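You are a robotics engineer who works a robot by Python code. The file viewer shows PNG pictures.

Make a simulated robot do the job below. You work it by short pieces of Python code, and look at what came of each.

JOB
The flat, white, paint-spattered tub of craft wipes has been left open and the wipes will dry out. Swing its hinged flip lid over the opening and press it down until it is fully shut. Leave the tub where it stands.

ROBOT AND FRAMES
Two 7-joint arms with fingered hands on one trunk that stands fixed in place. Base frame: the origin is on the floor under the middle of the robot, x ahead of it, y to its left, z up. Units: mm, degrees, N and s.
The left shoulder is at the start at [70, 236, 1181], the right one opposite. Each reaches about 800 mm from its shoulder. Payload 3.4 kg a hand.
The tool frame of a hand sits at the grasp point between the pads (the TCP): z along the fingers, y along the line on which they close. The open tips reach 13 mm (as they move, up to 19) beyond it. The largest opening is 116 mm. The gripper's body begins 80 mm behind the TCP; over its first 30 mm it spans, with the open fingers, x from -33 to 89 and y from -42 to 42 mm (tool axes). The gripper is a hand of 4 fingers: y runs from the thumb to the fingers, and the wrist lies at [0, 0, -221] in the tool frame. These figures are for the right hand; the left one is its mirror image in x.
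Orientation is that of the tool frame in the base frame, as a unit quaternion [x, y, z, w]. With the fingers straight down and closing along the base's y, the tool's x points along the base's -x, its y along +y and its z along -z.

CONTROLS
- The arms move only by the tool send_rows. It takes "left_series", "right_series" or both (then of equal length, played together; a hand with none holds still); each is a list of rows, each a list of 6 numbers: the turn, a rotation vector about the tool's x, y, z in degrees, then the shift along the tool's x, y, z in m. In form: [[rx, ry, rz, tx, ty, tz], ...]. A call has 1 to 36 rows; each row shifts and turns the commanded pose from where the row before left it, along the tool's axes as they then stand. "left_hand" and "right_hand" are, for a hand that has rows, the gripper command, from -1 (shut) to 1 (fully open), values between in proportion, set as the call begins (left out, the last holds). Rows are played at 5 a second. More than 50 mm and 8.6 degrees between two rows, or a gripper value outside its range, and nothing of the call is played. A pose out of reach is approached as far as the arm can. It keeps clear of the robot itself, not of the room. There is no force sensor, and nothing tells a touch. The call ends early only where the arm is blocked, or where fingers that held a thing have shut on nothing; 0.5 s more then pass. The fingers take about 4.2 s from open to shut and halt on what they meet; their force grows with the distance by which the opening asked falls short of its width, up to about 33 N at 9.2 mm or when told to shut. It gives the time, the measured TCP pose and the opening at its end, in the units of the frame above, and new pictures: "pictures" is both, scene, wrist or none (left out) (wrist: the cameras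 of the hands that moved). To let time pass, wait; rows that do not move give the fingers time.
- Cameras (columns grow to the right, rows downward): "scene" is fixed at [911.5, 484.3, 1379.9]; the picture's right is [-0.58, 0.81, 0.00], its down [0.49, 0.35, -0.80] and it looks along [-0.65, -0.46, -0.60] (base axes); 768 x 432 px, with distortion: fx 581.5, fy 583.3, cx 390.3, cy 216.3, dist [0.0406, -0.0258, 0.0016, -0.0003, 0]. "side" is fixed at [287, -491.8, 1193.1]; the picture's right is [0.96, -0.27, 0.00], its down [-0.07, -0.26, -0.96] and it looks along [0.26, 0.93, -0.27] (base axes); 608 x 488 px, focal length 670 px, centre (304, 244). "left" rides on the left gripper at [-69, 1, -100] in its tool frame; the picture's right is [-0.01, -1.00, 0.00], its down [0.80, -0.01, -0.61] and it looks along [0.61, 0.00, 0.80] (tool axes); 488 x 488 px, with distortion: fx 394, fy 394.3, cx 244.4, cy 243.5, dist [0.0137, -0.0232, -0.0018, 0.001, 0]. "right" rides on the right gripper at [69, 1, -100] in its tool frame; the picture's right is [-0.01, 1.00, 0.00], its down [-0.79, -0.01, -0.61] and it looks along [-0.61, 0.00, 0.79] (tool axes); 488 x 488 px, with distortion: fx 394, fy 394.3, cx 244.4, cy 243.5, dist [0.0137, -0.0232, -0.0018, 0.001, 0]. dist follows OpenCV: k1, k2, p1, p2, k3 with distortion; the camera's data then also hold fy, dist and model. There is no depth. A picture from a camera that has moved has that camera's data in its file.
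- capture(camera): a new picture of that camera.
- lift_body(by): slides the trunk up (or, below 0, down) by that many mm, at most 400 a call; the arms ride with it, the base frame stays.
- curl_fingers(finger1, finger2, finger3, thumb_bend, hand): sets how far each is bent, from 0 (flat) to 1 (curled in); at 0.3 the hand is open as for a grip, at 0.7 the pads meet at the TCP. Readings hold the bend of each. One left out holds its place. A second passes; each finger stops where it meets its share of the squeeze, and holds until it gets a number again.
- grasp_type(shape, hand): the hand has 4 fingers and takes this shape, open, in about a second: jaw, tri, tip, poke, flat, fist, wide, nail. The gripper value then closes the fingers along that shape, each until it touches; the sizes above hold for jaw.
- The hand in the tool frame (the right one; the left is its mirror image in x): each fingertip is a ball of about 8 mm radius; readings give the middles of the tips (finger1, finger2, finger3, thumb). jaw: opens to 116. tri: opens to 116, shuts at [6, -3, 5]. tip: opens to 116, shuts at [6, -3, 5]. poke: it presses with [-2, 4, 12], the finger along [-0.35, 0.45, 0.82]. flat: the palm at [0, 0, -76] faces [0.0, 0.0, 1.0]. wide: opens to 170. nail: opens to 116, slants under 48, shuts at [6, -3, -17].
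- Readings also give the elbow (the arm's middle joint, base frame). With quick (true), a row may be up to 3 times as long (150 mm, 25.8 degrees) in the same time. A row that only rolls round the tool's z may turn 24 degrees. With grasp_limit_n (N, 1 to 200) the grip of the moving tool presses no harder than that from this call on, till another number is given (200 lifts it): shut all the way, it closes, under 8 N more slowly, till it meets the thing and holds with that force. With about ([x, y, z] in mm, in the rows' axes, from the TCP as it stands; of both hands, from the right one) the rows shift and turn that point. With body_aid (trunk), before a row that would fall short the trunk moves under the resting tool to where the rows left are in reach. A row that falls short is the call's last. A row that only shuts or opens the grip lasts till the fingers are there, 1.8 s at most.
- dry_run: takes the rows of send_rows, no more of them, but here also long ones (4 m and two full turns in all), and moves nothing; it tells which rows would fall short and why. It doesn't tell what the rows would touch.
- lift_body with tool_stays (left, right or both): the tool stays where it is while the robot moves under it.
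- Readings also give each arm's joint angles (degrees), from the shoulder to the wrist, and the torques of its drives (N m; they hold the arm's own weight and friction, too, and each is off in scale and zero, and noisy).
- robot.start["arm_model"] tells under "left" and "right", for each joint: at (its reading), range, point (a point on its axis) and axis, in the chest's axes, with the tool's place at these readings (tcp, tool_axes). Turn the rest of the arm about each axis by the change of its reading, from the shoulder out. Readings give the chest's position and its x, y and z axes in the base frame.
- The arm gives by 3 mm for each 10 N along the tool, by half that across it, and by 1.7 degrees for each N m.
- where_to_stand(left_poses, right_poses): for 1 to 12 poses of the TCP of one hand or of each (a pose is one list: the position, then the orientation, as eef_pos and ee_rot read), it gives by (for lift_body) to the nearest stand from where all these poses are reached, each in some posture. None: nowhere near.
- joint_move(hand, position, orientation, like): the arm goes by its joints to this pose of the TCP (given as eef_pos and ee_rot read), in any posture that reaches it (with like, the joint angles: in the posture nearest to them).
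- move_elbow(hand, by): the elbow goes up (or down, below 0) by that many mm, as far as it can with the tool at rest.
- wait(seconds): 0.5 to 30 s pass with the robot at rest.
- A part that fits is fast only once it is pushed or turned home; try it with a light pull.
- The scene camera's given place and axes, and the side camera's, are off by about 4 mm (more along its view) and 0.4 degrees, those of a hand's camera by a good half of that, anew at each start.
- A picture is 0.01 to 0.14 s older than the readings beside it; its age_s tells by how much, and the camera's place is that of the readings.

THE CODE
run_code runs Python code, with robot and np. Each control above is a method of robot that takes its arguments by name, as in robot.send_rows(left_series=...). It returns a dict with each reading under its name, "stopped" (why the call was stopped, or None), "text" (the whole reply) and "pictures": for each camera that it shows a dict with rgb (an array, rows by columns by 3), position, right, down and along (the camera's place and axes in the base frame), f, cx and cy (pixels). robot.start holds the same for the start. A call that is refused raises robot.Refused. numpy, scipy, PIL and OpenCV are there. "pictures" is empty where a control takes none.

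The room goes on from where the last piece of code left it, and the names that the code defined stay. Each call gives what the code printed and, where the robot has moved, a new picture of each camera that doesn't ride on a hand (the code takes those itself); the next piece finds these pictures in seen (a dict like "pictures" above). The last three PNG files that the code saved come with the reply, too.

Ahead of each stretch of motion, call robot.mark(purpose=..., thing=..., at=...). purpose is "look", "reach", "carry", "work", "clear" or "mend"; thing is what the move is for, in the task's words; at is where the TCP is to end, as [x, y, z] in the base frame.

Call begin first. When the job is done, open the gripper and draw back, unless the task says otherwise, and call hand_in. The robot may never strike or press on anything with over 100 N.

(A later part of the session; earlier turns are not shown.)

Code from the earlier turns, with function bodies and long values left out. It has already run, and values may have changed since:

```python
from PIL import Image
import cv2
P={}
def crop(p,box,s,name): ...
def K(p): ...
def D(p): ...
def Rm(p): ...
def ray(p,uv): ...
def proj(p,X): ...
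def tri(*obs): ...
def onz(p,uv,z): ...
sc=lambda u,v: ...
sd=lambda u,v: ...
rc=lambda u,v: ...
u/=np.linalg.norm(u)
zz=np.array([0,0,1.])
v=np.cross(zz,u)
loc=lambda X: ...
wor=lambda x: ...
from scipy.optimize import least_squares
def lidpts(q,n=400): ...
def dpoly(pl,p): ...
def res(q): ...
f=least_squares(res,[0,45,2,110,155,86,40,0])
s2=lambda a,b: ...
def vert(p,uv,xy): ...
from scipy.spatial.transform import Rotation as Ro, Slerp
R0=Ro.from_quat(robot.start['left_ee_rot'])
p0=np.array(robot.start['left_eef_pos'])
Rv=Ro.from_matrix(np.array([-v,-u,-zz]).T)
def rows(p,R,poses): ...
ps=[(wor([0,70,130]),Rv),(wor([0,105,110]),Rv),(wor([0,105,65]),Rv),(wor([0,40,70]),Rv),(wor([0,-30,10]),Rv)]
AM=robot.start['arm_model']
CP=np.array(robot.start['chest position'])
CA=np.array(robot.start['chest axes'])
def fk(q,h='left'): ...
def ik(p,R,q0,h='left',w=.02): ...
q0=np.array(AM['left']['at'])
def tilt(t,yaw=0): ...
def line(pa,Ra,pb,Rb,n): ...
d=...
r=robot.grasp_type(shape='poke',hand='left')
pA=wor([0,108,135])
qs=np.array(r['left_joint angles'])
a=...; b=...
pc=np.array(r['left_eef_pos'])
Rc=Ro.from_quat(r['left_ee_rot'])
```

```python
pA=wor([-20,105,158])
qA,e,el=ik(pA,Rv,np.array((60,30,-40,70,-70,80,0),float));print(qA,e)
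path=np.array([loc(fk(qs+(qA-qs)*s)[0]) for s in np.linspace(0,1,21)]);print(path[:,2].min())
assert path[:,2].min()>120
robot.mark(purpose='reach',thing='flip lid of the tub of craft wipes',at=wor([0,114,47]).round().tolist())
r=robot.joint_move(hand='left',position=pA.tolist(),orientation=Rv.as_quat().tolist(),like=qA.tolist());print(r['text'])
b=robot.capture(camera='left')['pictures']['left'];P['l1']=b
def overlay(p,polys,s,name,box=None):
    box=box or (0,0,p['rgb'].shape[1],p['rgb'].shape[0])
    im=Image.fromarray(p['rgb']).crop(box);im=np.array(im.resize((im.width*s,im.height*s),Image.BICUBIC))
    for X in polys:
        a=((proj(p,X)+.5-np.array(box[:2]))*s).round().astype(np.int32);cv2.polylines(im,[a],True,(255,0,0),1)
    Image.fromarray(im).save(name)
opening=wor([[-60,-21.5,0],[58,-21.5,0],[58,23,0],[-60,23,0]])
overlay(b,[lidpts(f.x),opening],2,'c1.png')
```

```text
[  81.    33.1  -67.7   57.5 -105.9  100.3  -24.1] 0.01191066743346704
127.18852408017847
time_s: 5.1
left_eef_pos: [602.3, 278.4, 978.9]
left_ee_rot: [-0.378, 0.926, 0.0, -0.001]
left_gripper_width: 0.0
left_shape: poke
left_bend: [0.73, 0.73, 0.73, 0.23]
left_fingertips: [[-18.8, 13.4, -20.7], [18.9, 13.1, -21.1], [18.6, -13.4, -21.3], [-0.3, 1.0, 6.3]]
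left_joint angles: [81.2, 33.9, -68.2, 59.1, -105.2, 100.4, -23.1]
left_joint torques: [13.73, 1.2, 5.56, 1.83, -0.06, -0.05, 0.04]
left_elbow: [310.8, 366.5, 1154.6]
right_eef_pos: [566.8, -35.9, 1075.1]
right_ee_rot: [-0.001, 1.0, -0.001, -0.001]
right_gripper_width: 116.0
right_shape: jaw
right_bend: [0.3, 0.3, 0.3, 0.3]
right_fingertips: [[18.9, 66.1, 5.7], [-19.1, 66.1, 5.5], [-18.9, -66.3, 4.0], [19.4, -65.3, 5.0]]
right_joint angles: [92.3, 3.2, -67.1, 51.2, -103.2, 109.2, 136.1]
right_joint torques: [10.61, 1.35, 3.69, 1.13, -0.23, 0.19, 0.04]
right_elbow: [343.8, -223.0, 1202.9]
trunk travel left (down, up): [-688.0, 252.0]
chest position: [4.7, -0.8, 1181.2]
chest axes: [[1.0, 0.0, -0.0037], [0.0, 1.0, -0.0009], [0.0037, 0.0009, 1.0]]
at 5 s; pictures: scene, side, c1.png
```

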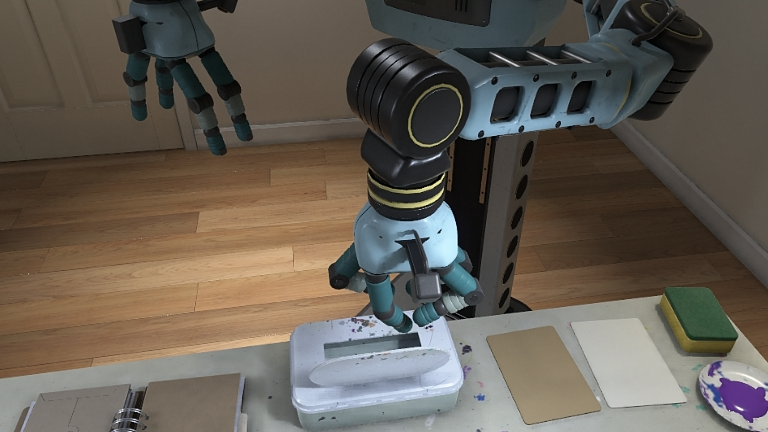

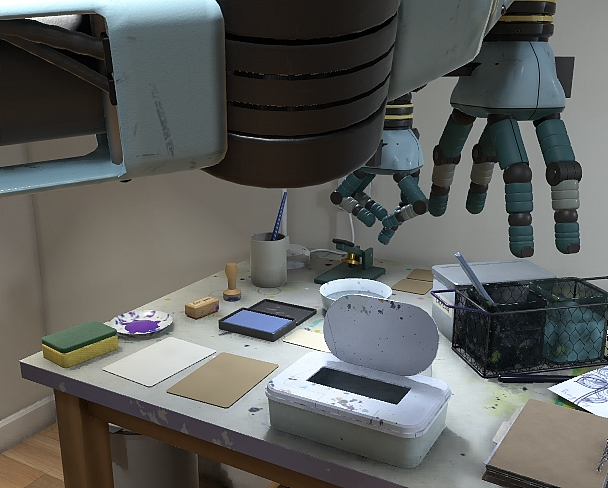

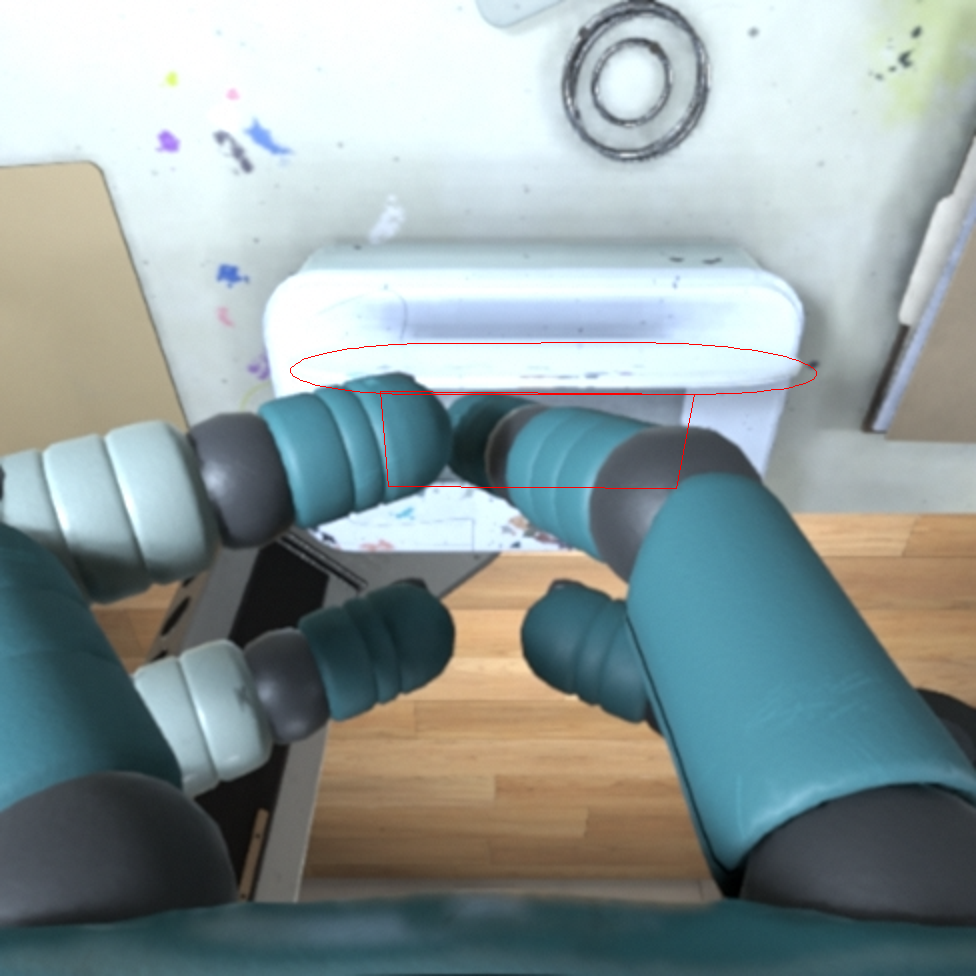

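```python
from scipy.interpolate import PchipInterpolator
def flow(way,steps):
    w=np.array(way,float);s=np.r_[0,np.cumsum(np.linalg.norm(np.diff(w,axis=0),axis=1))];I=PchipInterpolator(s,w)
    ts=[0]
    while ts[-1]<s[-1]: ts.append(ts[-1]+np.interp(ts[-1],s,steps))
    return I(np.array(ts[1:])*s[-1]/ts[-1])
def show(r): print(r['stopped'],'t',r['time_s'],'loc',loc(r['left_eef_pos']),r['left_ee_rot'],r['left_fingertips'],r['left_joint torques'],r['left_joint angles'])
pc=np.array(r['left_eef_pos']);Rc=Ro.from_quat(r['left_ee_rot'])
W=flow([loc(pc),[-7,115,105],[-3,116,68],[-2,104,51],[-2,70,49],[-2,35,50],[-2,8,50]],[20,24,16,11,11,11,10])
rw=rows(pc,Rc,[(wor(w),Rv) for w in W]);print(len(rw))
d=robot.dry_run(left_series=rw+rows(wor(W[-1]),Rv,[(wor([-2,-30,6]),Rv)]));print(d['text'])
assert d['every row is in reach']
robot.mark(purpose='work',thing='flip lid of the tub of craft wipes',at=wor(W[-1]).round().tolist())
r=robot.send_rows(left_series=rw,pictures='both');show(r);cmd=wor(W[-1])
crop(r['pictures']['left'],(0,0,488,488),2,'c1.png')
a=robot.capture(camera='side')['pictures']['side'];overlay(a,[opening],4,'c2.png',(250,250,470,480))
```

```text
15
every row is in reach
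left fingertips at the last pose, as now bent (base frame): [[523.0, 195.0, 848.0], [495.0, 168.0, 848.0], [514.0, 149.0, 848.0], [518.0, 173.0, 821.0]]
Traceback (most recent call last):
  File "code9", line 13, in <module>
    assert d['every row is in reach']
           ~^^^^^^^^^^^^^^^^^^^^^^^^^
AssertionError
at 5 s; pictures: scene, side
```

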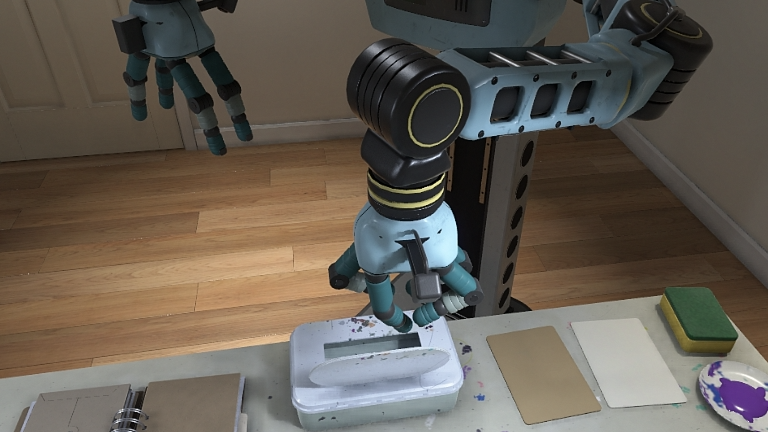

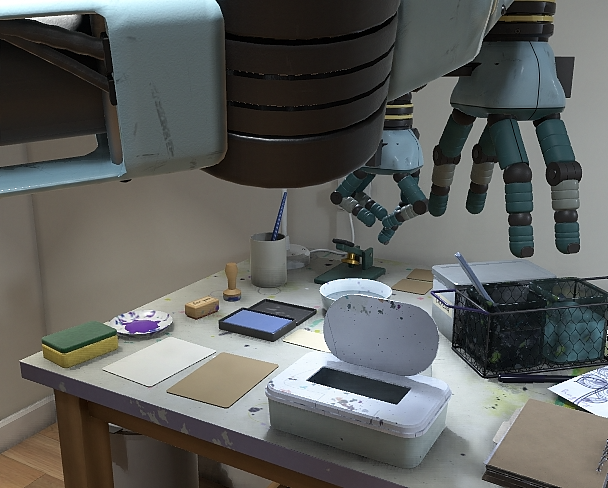

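```python
robot.mark(purpose='work',thing='flip lid of the tub of craft wipes',at=wor(W[-1]).round().tolist())
r=robot.send_rows(left_series=rw,pictures='both');show(r);cmd=wor(W[-1])
crop(r['pictures']['left'],(0,0,488,488),2,'c1.png')
a=robot.capture(camera='side')['pictures']['side'];overlay(a,[opening],4,'c2.png',(250,250,470,480))
```

```text
None t 8.6 loc [-2.2  7.5 50. ] [-0.378, 0.926, 0.0, -0.001] [[-18.8, 13.4, -20.7], [18.9, 13.1, -21.1], [18.6, -13.4, -21.3], [-0.3, 1.0, 6.3]] [12.61, 0.89, 6.17, 1.7, -0.03, -0.05, 0.01] [67.6, 35.8, -72.1, 79.2, -108.6, 90.7, -5.1]
at 9 s; pictures: scene, side, c1.png, c2.png
```

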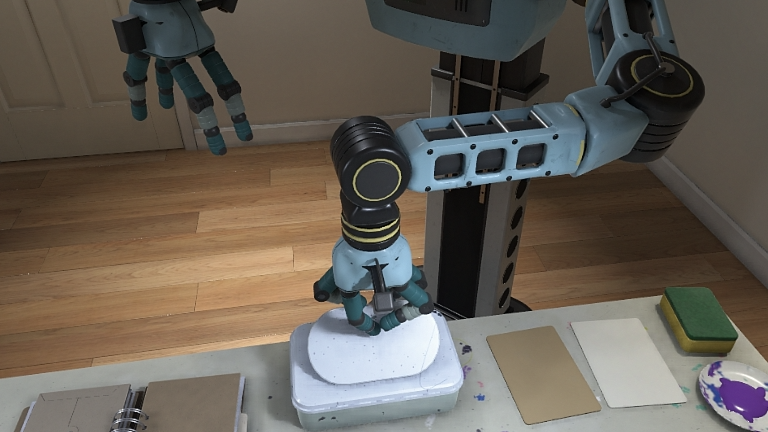

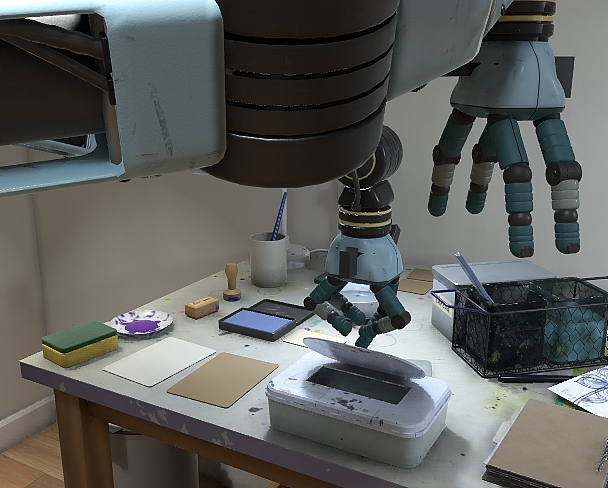

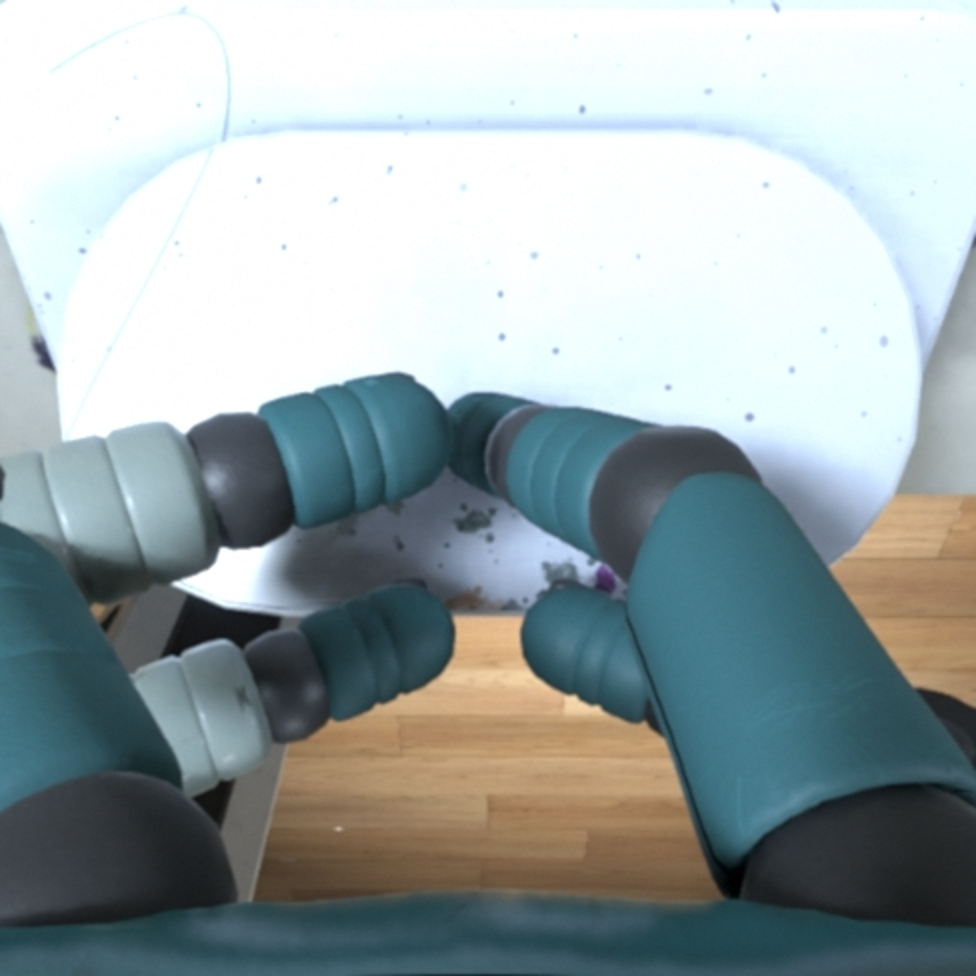

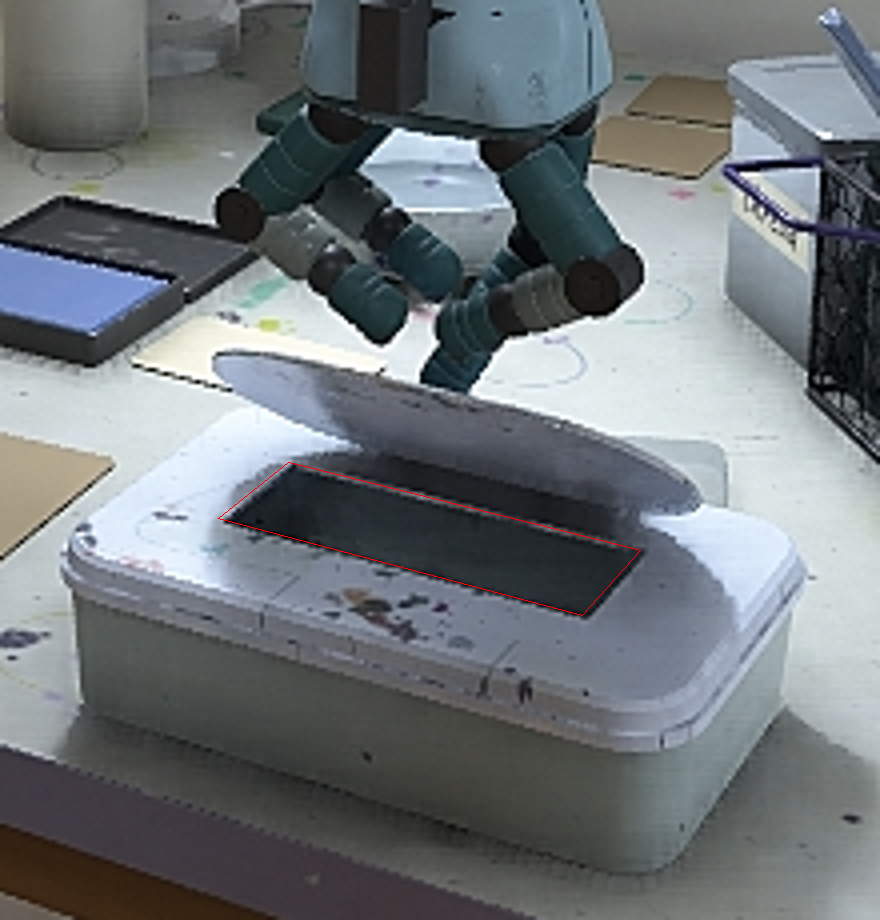

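```python
L=r['pictures']['left'];S=a
lc=lambda a,b:(a/2-.5,b/2-.5); s4=lambda a,b:(250+a/4-.5,250+b/4-.5)
for z in [821,823,825]: print('hinge',loc(onz(L,lc(488,131),z)))
X,e=tri((L,lc(604,578)),(S,s4(492,418)));print('purple',loc(X),e)
X,e=tri((L,lc(466,601)),(S,s4(405,392)));print('orange',loc(X),e)
for ang in [30,33,36,39]:
    q=f.x.copy();q[3]=180-ang;X=lidpts(q);print(ang,((proj(L,X)+.5)*2).max(0),((proj(L,X)+.5)*2).min(0),((proj(S,X)+.5-250)*4).min(0))
```

```text
hinge [-2.2 43.   0. ]
hinge [-2.2 43.4  2. ]
hinge [-2.2 43.9  4. ]
purple [ 21.9 -15.1  50. ] [3.898598352448553, 3.898598352448389]
orange [ -2.9 -17.6  53.7] [2.619182602505759, 2.6191826025056804]
30 [924.3 613.1] [ 62.7 123.4] [194.4 393.8]
33 [930.9 619.7] [ 56.4 123.4] [197.3 381.5]
36 [937.7 625.3] [ 49.6 123.4] [200.3 368.5]
39 [945.2 629.9] [ 42.2 123.4] [203.6 355.3]
at 9 s; pictures: none, as the robot has not moved
```

```python
W=flow([loc(cmd),[-2,-11,44],[-2,-25,31],[-2,-29.5,22],[-2,-30,17],[-2,-30,12]],[10,9,6,3,2,1.5])
rw=rows(cmd,Rv,[(wor(w),Rv) for w in W]);print(len(rw))
robot.mark(purpose='work',thing='flip lid of the tub of craft wipes',at=wor(W[-1]).round().tolist())
r=robot.send_rows(left_series=rw,pictures='both');show(r);cmd=wor(W[-1])
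P['lp']=robot.capture(camera='left')['pictures']['left'];crop(P['lp'],(0,0,488,488),2,'c1.png')
def avg(c,n=6):
    ps_=[robot.capture(camera=c)['pictures'][c] for _ in range(n)];p=dict(ps_[0]);p['rgb']=np.mean([x['rgb'] for x in ps_],0).round().astype(np.uint8);return p
P['sp']=robot.capture(camera='side')['pictures']['side'];crop(P['sp'],(250,310,470,480),6,'c2.png')
```

```text
11
None t 11.2 loc [ -2.5 -31.6  14.1] [-0.378, 0.926, 0.0, -0.001] [[-18.8, 13.4, -20.7], [18.9, 13.1, -21.1], [18.6, -13.4, -21.3], [-0.3, 1.0, 6.3]] [10.71, 0.86, 5.19, 1.35, -0.17, 0.0, 0.08] [63.4, 35.4, -74.3, 84.5, -111.3, 87.5, 1.0]
at 11 s; pictures: scene, side, c1.png, c2.png
```

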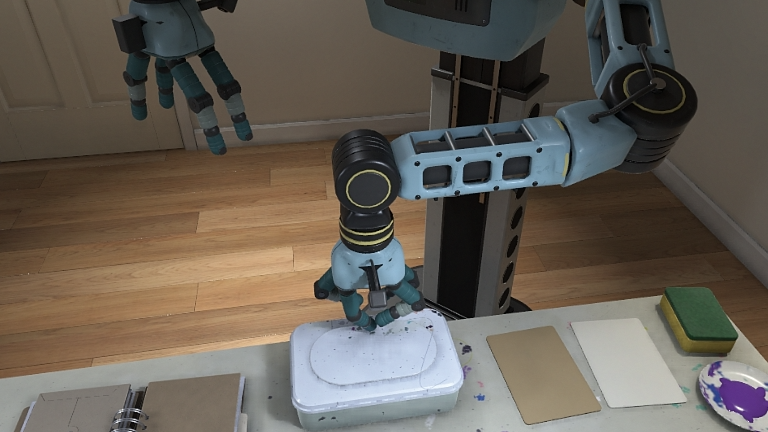

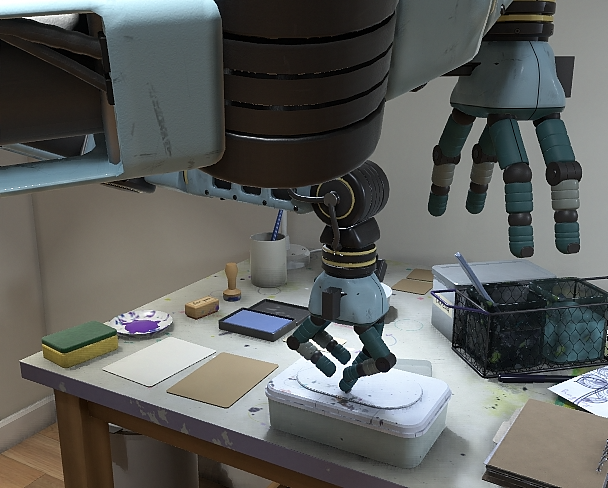

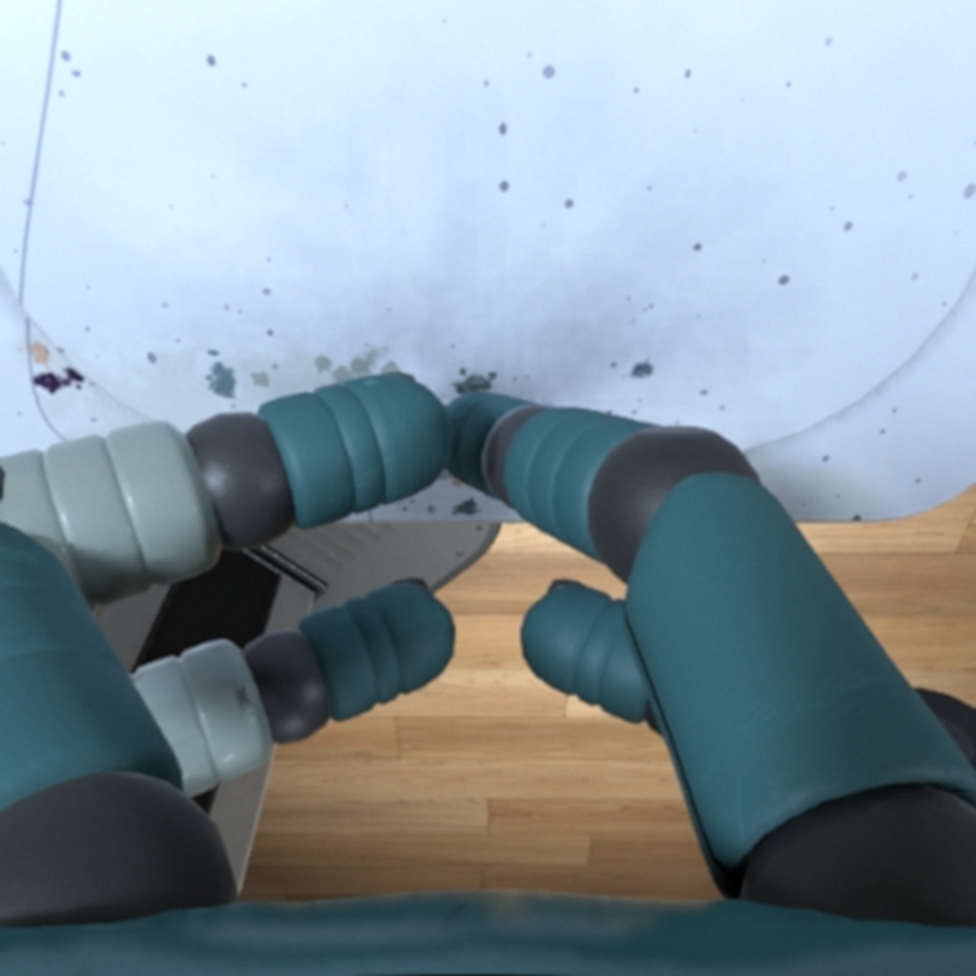

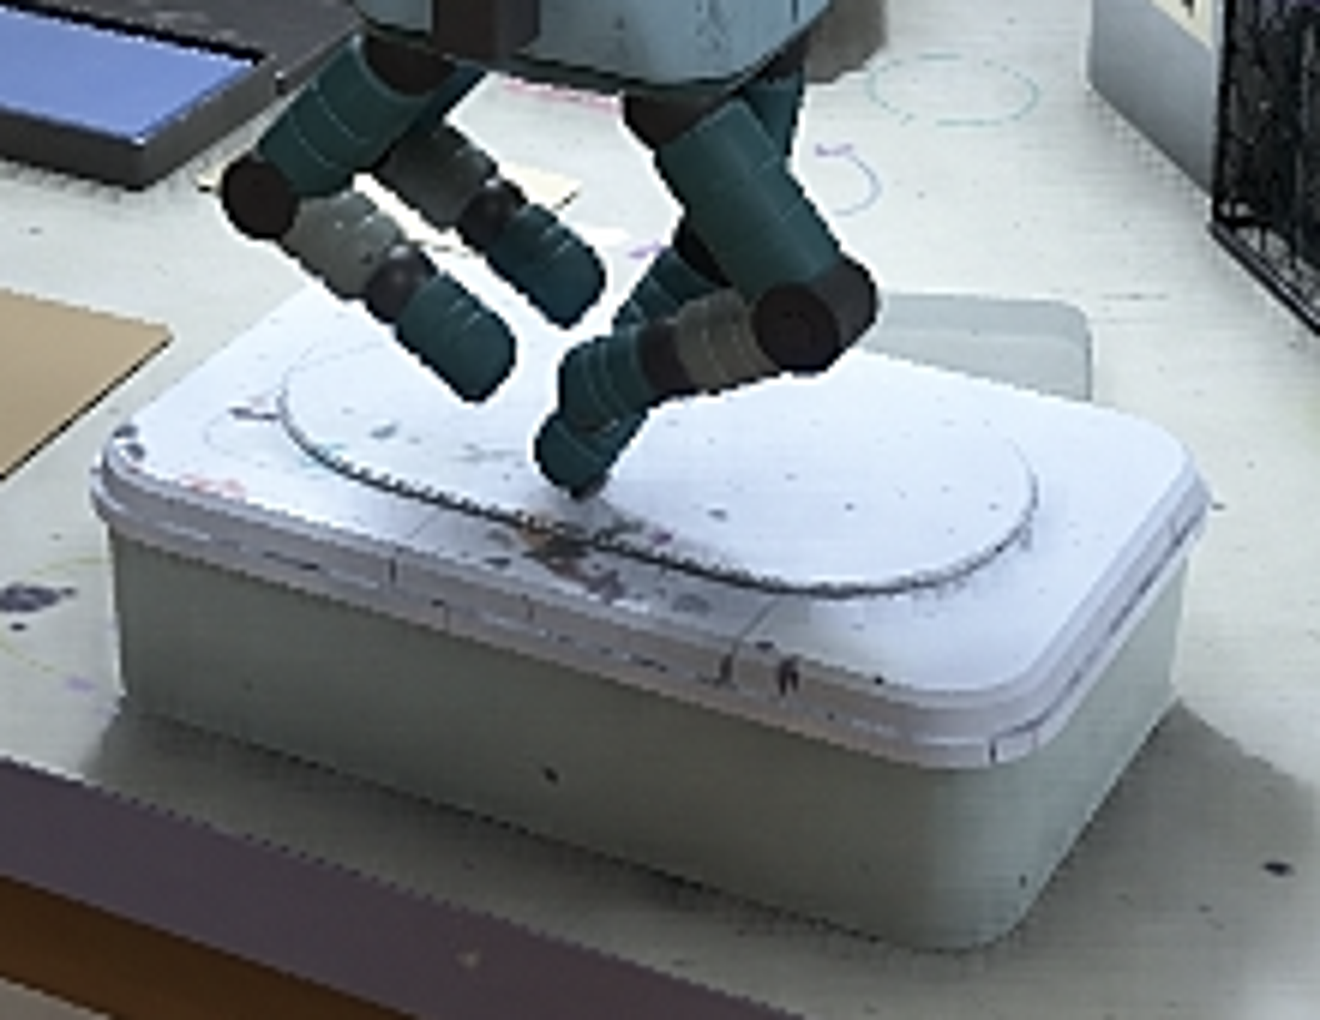

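```python
W=np.array([[-2,-29.6,10.6],[-2,-29.3,9.2],[-2,-29,8]])
rw=rows(cmd,Rv,[(wor(w),Rv) for w in W])
robot.mark(purpose='work',thing='flip lid of the tub of craft wipes',at=wor(W[-1]).round().tolist())
r=robot.send_rows(left_series=rw,pictures='both');show(r);cmd=wor(W[-1])
P['lp2']=robot.capture(camera='left')['pictures']['left'];crop(P['lp2'],(0,0,488,488),2,'c1.png')
P['sp2']=robot.capture(camera='side')['pictures']['side'];crop(P['sp2'],(250,310,470,480),6,'c2.png')
```

```text
None t 12.2 loc [ -0.2 -30.6  13.5] [-0.378, 0.926, -0.002, 0.001] [[-18.8, 13.4, -20.7], [18.9, 13.1, -21.1], [18.6, -13.4, -21.3], [-0.8, 2.5, 4.2]] [7.54, 2.08, 2.31, 0.2, -0.36, 0.34, 0.07] [63.3, 35.2, -74.3, 84.1, -111.4, 87.2, 0.7]
at 12 s; pictures: scene, side, c1.png, c2.png
```

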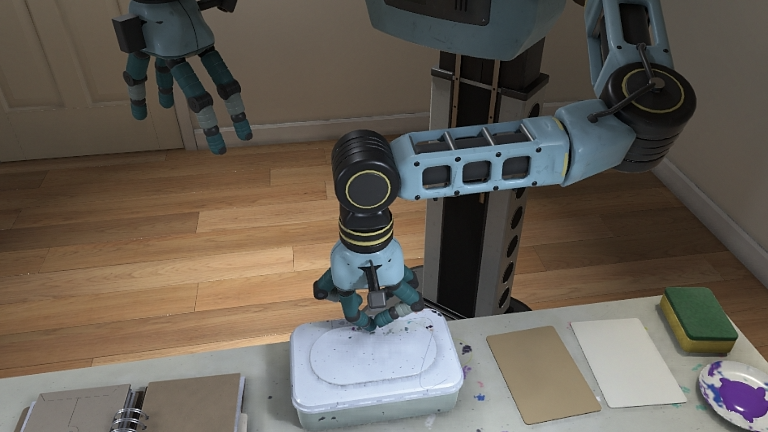

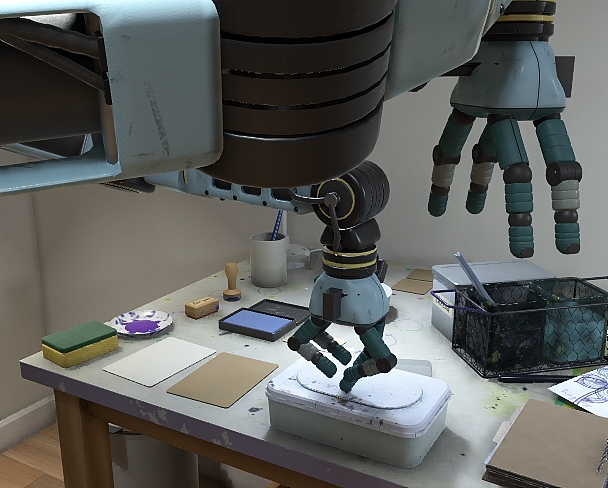

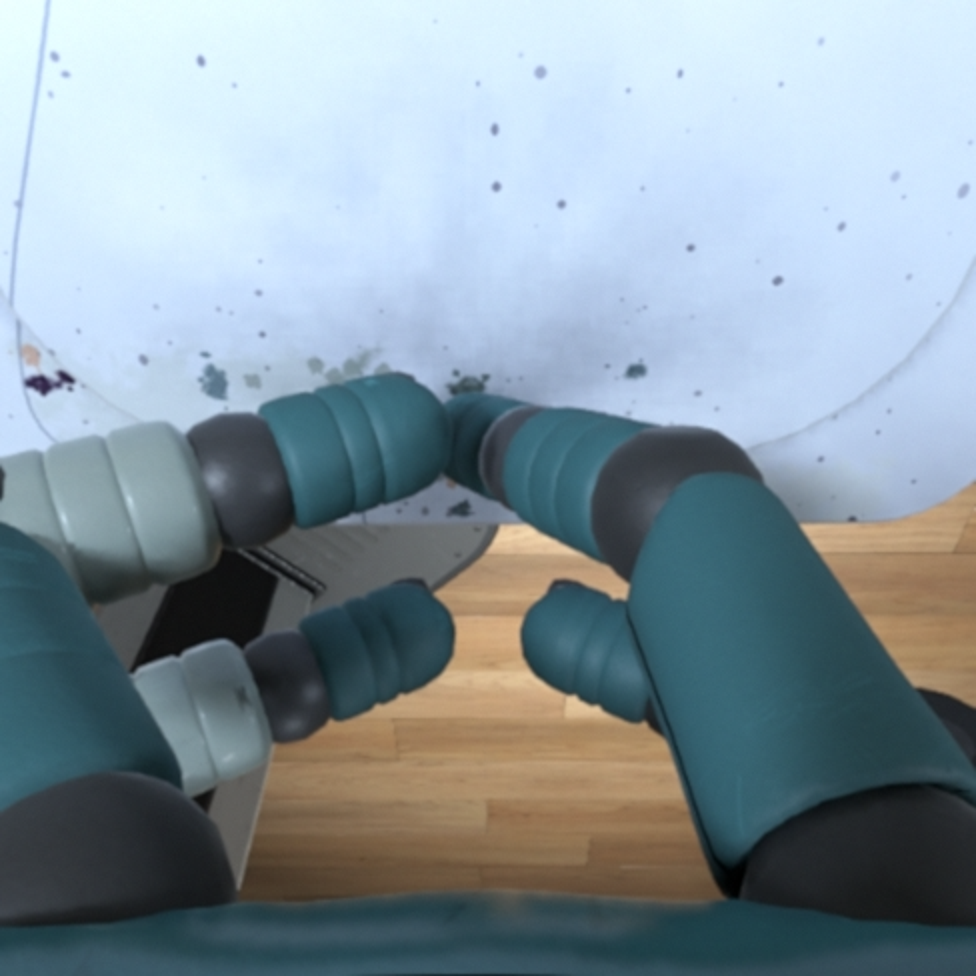

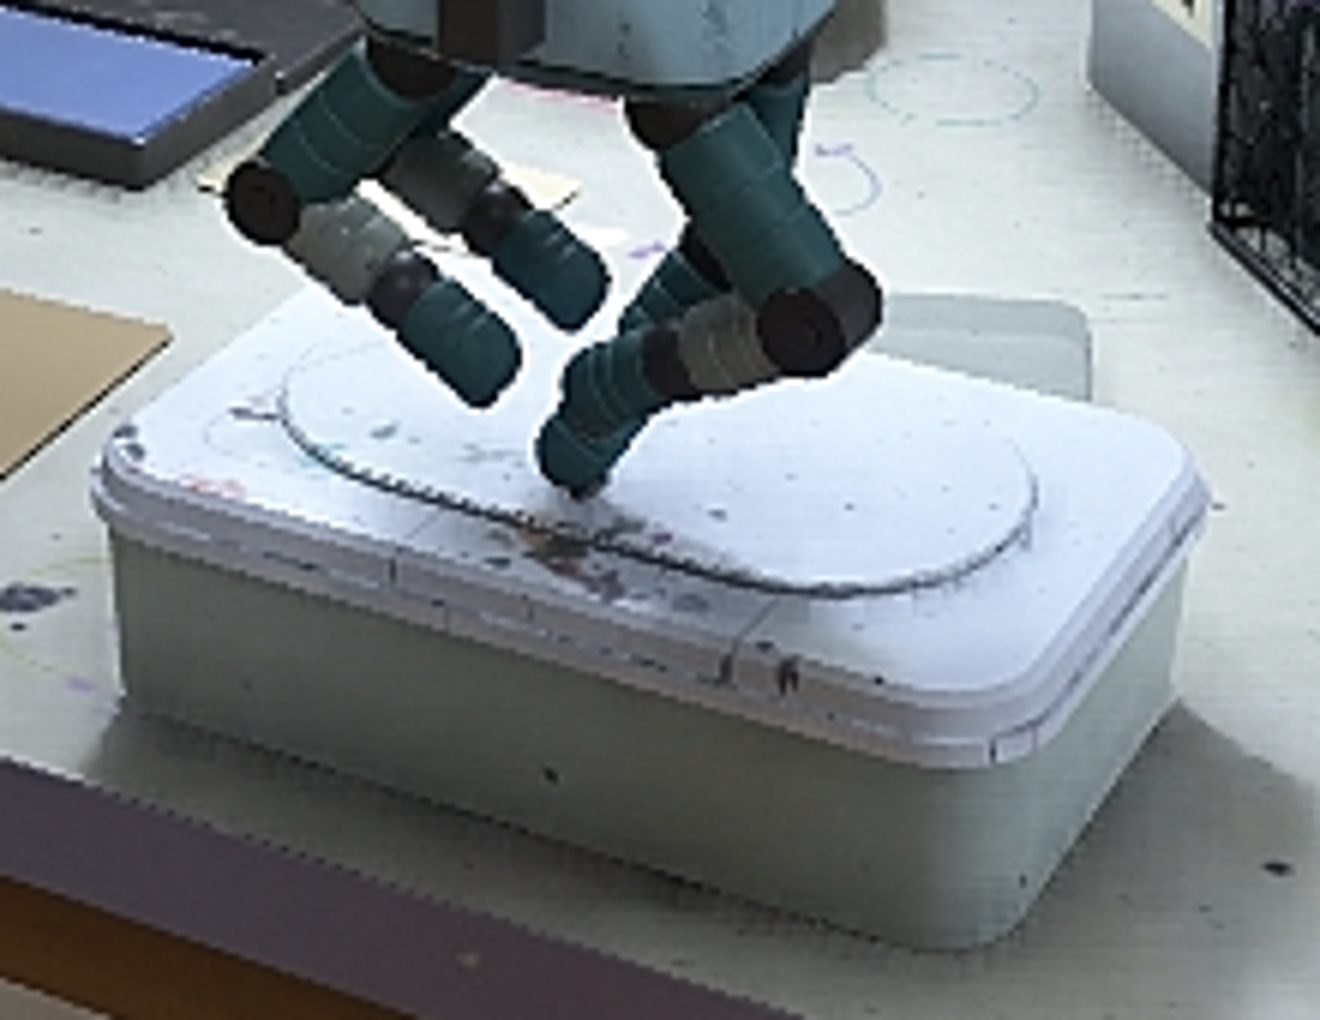

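```python
s6=lambda a,b:(250+a/6-.5,310+b/6-.5)
for k,(w,s) in dict(lid1=((636,370),(717,514)),lid2=((214,380),(383,432)),lid3=((777,281),(850,506)),lid4=((690,247),(791,475)),lid5=((963,190),(1008,498)),top1=((50,381),(255,412)),top2=((852,519),(879,680))).items():
    X,e=tri((P['lp2'],lc(*w)),(P['sp2'],s6(*s)));print(k,loc(X),np.round(e,1))
P['spa']=avg('side');crop(P['spa'],(360,370,440,425),14,'c1.png')
```

```text
lid1 [ 23.7 -21.4   1. ] [2.2 2.2]
lid2 [-45.4 -24.3   1.6] [0.1 0.1]
lid3 [43.7 -6.5  0.6] [3.2 3.2]
lid4 [29.5 -1.2  1.4] [2.8 2.8]
lid5 [68.4  7.6  1. ] [5.2 5.2]
top1 [-73.5 -26.2  -0.6] [0.6 0.6]
top2 [ 70.6 -55.9  -3.9] [3. 3.]
at 12 s; pictures: c1.png
```

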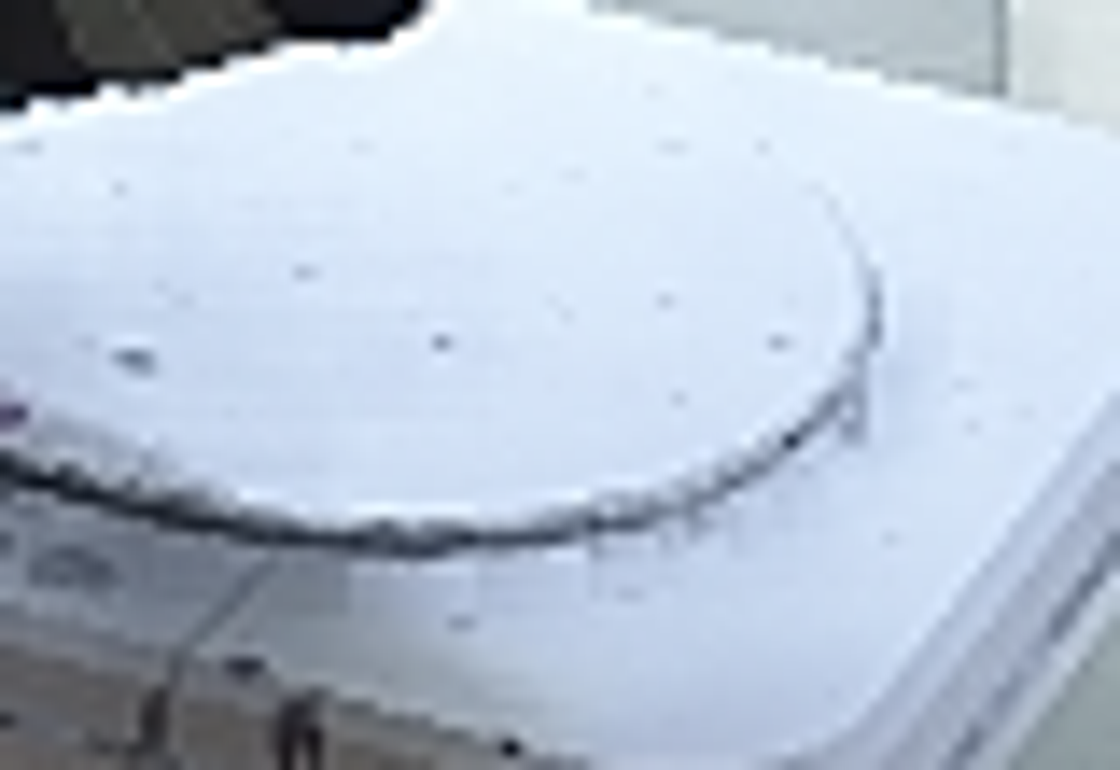

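```python
W=flow([loc(cmd),[-2,-29,30],[-12,-33,80],[-60,-55,160]],[8,18,30,22])
rw=rows(cmd,Rv,[(wor(w),Rv) for w in W]);d=robot.dry_run(left_series=rw);print(len(rw),d['text'])
assert 'every row is in reach' in d['text']
robot.mark(purpose='clear',thing='flip lid of the tub of craft wipes',at=wor(W[-1]).round().tolist())
r=robot.send_rows(left_series=rw,left_hand=1,pictures='both');show(r);cmd=wor(W[-1]);print(r['left_gripper_width'],r['left_shape'])
P['se']=avg('side');crop(P['se'],(360,370,440,425),14,'c1.png');crop(P['se'],(250,310,470,480),6,'c2.png')
crop(avg('scene'),(270,290,490,432),5,'c3.png')
```

```text
9 every row is in reach
left fingertips at the last pose, as now bent (base frame): [[464.0, 218.0, 1002.0], [437.0, 192.0, 1002.0], [455.0, 173.0, 1002.0], [459.0, 198.0, 976.0]]
None t 14.5 loc [-61.  -55.2 159.4] [-0.378, 0.926, -0.002, 0.001] [[-18.8, 13.4, -20.7], [18.9, 13.1, -21.1], [18.6, -13.4, -21.3], [-1.7, -0.3, 6.2]] [11.26, 0.94, 6.42, 0.85, -0.05, -0.04, 0.06] [72.3, 48.5, -64.8, 107.9, -98.0, 104.3, 10.2]
0.0 poke
at 15 s; pictures: scene, side, c1.png, c2.png, c3.png
```

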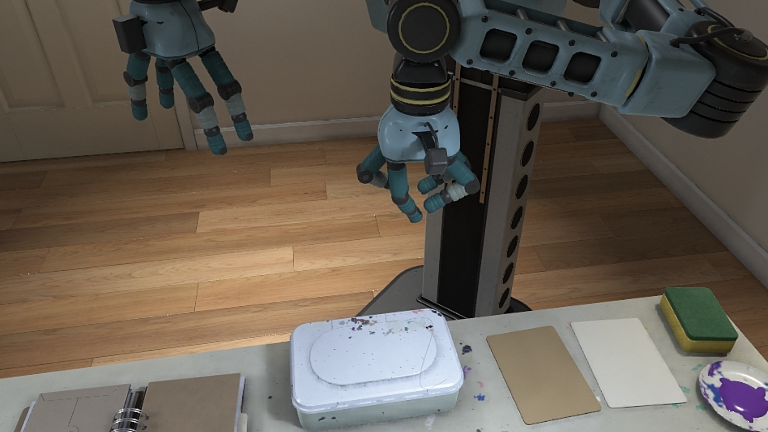

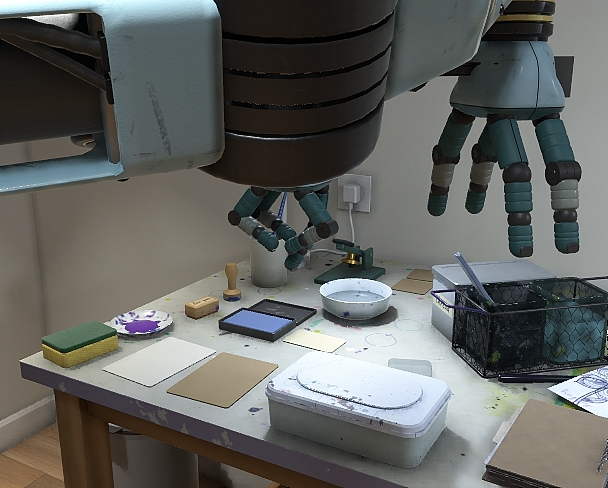

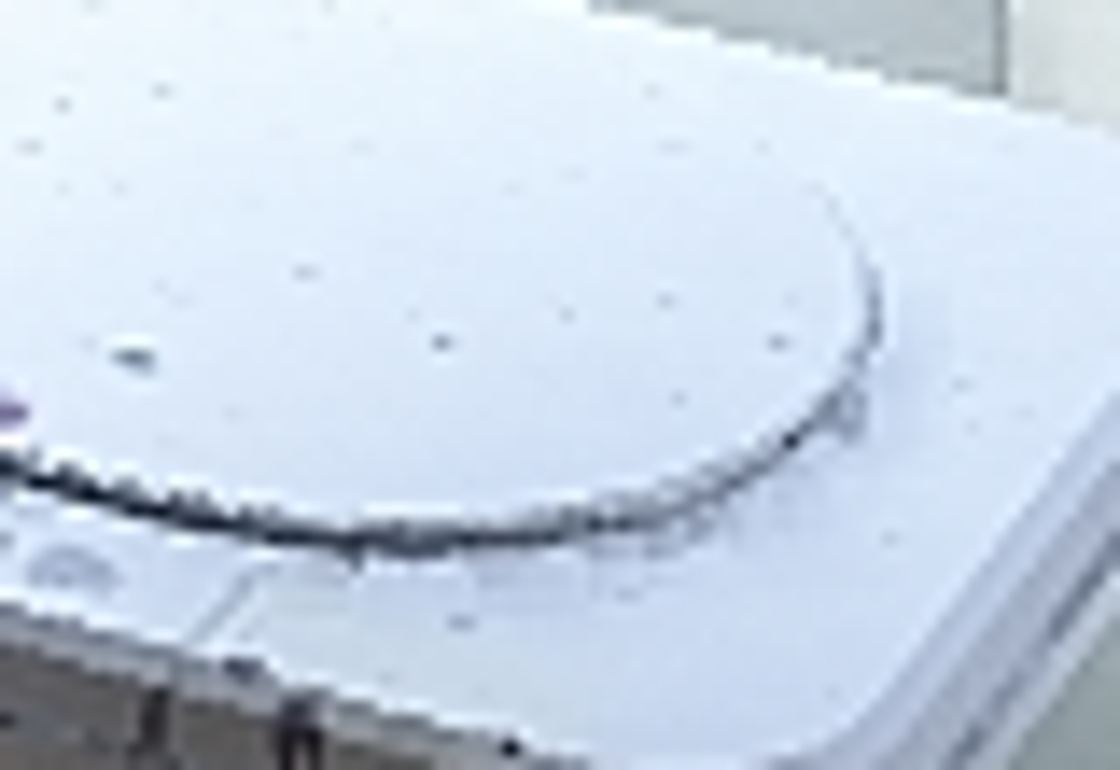

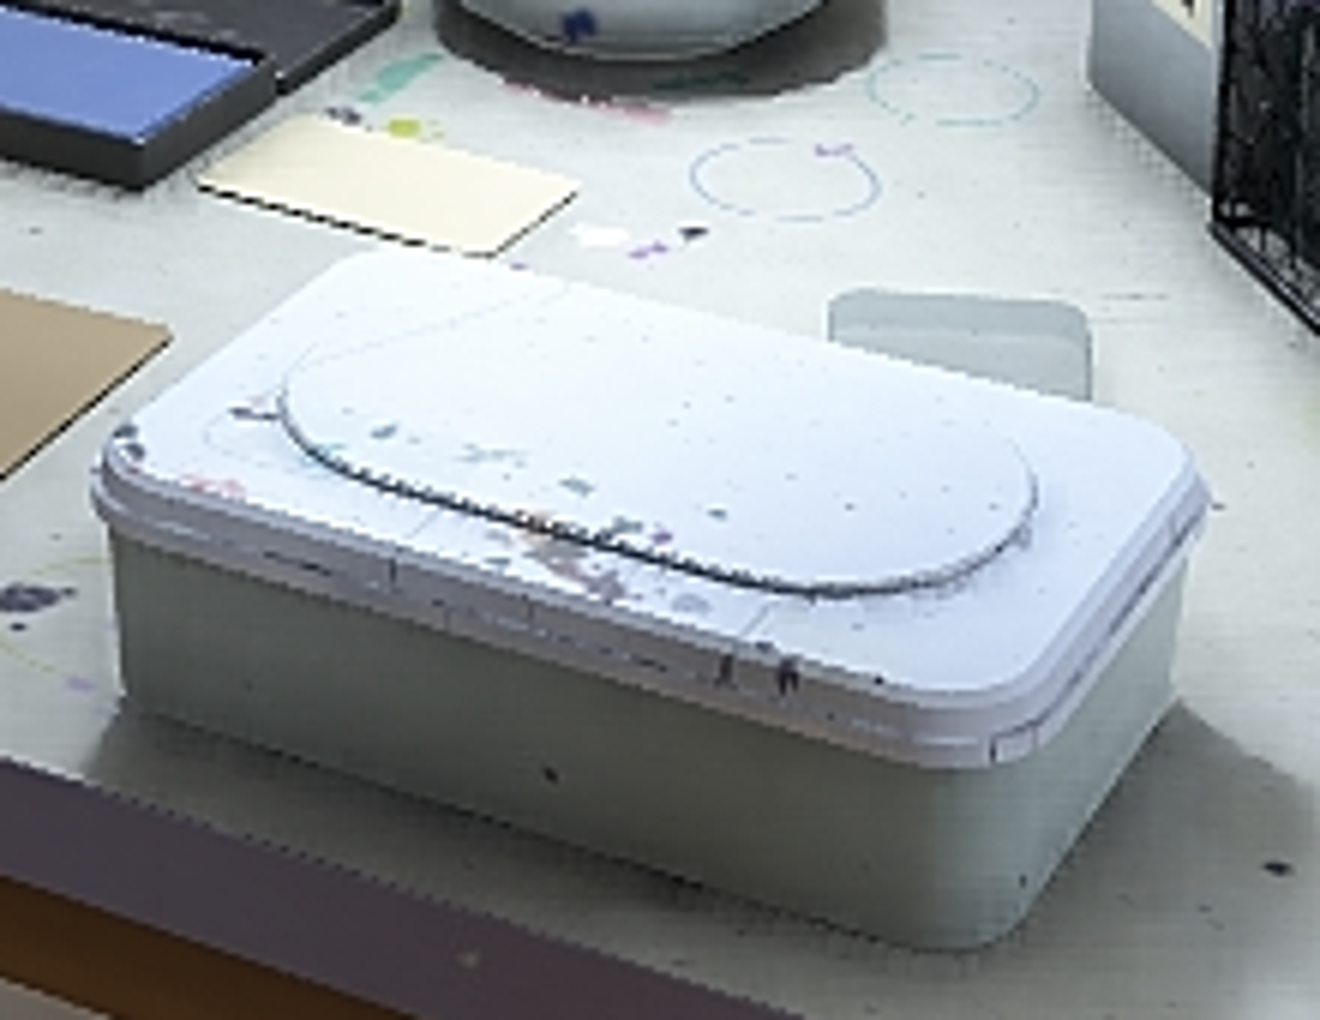

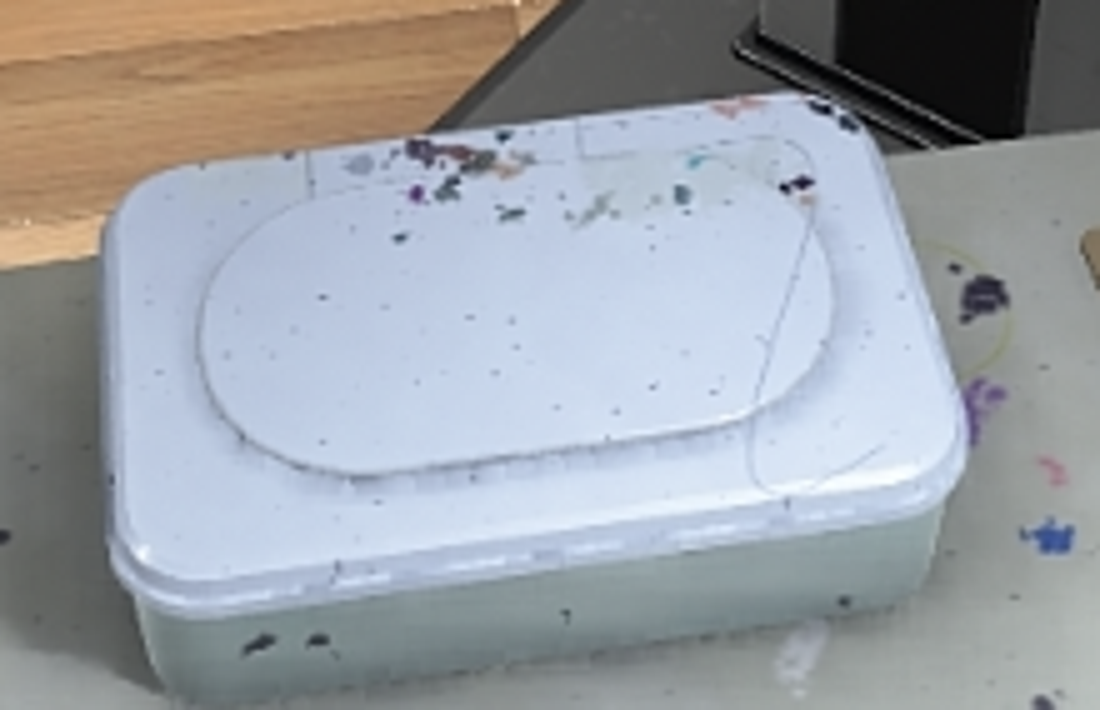

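```python
robot.mark(purpose='clear',thing='flip lid of the tub of craft wipes',at=cmd.round().tolist())
r=robot.grasp_type(shape='jaw',hand='left');show(r);print(r['left_gripper_width'])
S=avg('side');C=avg('scene');s14=lambda a,b:(360+a/14-.5,370+b/14-.5)
for k,(c,s) in dict(purple=((417,194),s6(661,537)),dark=((401,237),s14(133,358)),mid=((323,297),s14(442,342)),mid2=((227,355),s14(666,301)),rear=((322,442),s14(672,147))).items():
    print(k,loc(tri((C,sc(*c)),(S,s))[0]))
crop(S,(250,310,470,480),5,'c1.png')
```

```text
None t 15.4 loc [-60.7 -55.3 159.2] [-0.378, 0.926, 0.001, -0.001] [[-18.4, 61.4, 4.9], [19.2, 62.4, 5.5], [19.1, -62.2, 4.9], [-17.0, -63.0, 5.3]] [10.54, 1.67, 6.33, 0.88, -0.13, -0.11, 0.05] [72.3, 48.3, -64.9, 107.8, -97.9, 104.5, 10.3]
113.7
purple [ 19.6 -37.3   3.2]
dark [ 25.  -23.9   3.2]
mid [45.6 -8.3  2.9]
mid2 [65.   4.7  4.2]
rear [49.  34.1  2.6]
at 15 s; pictures: scene, side, c1.png
```

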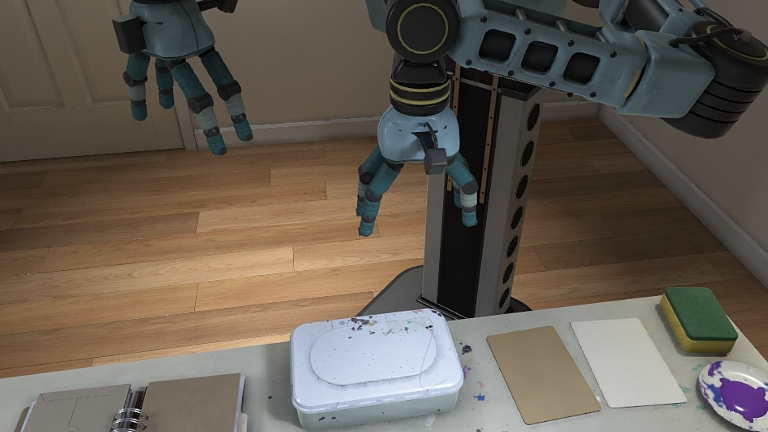

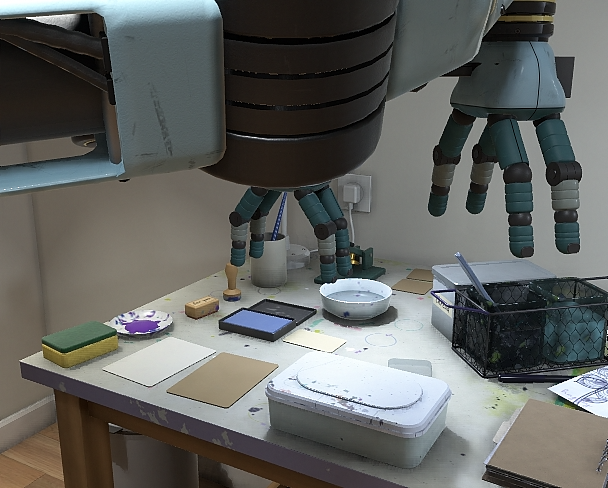

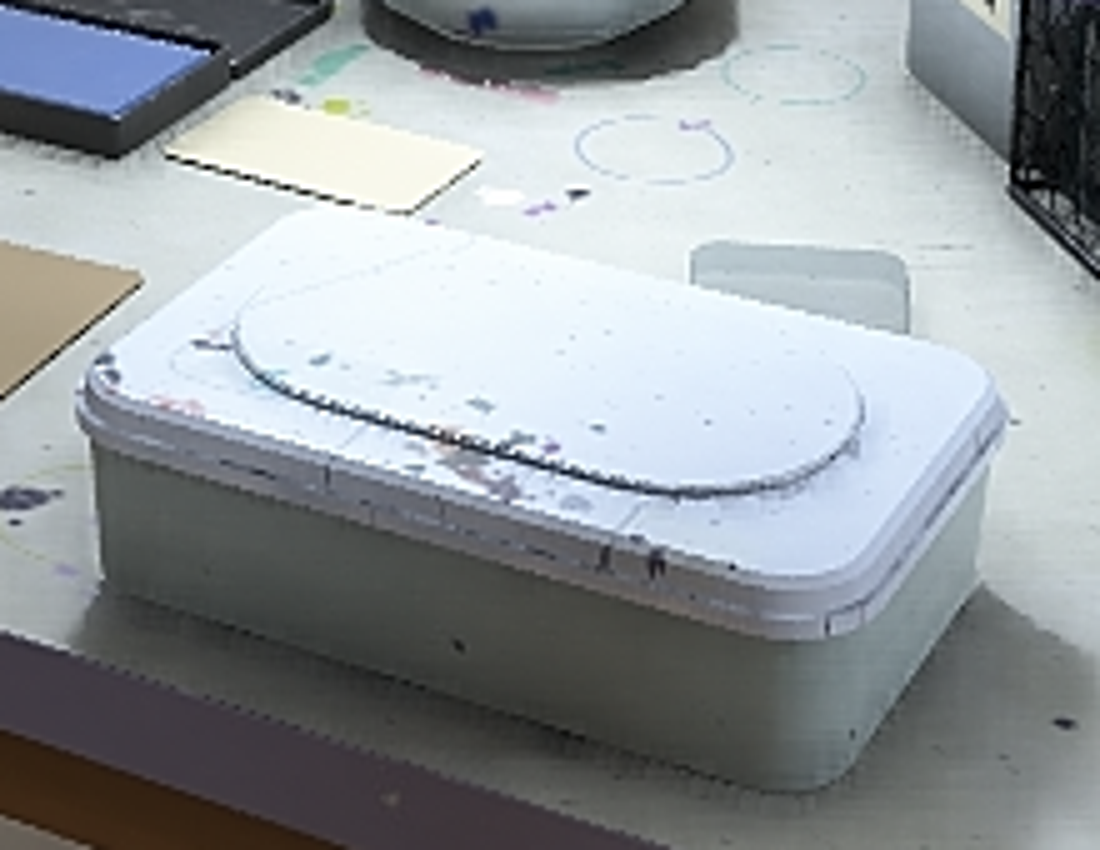

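Request:
hand_in()

```text
Handed in.
```

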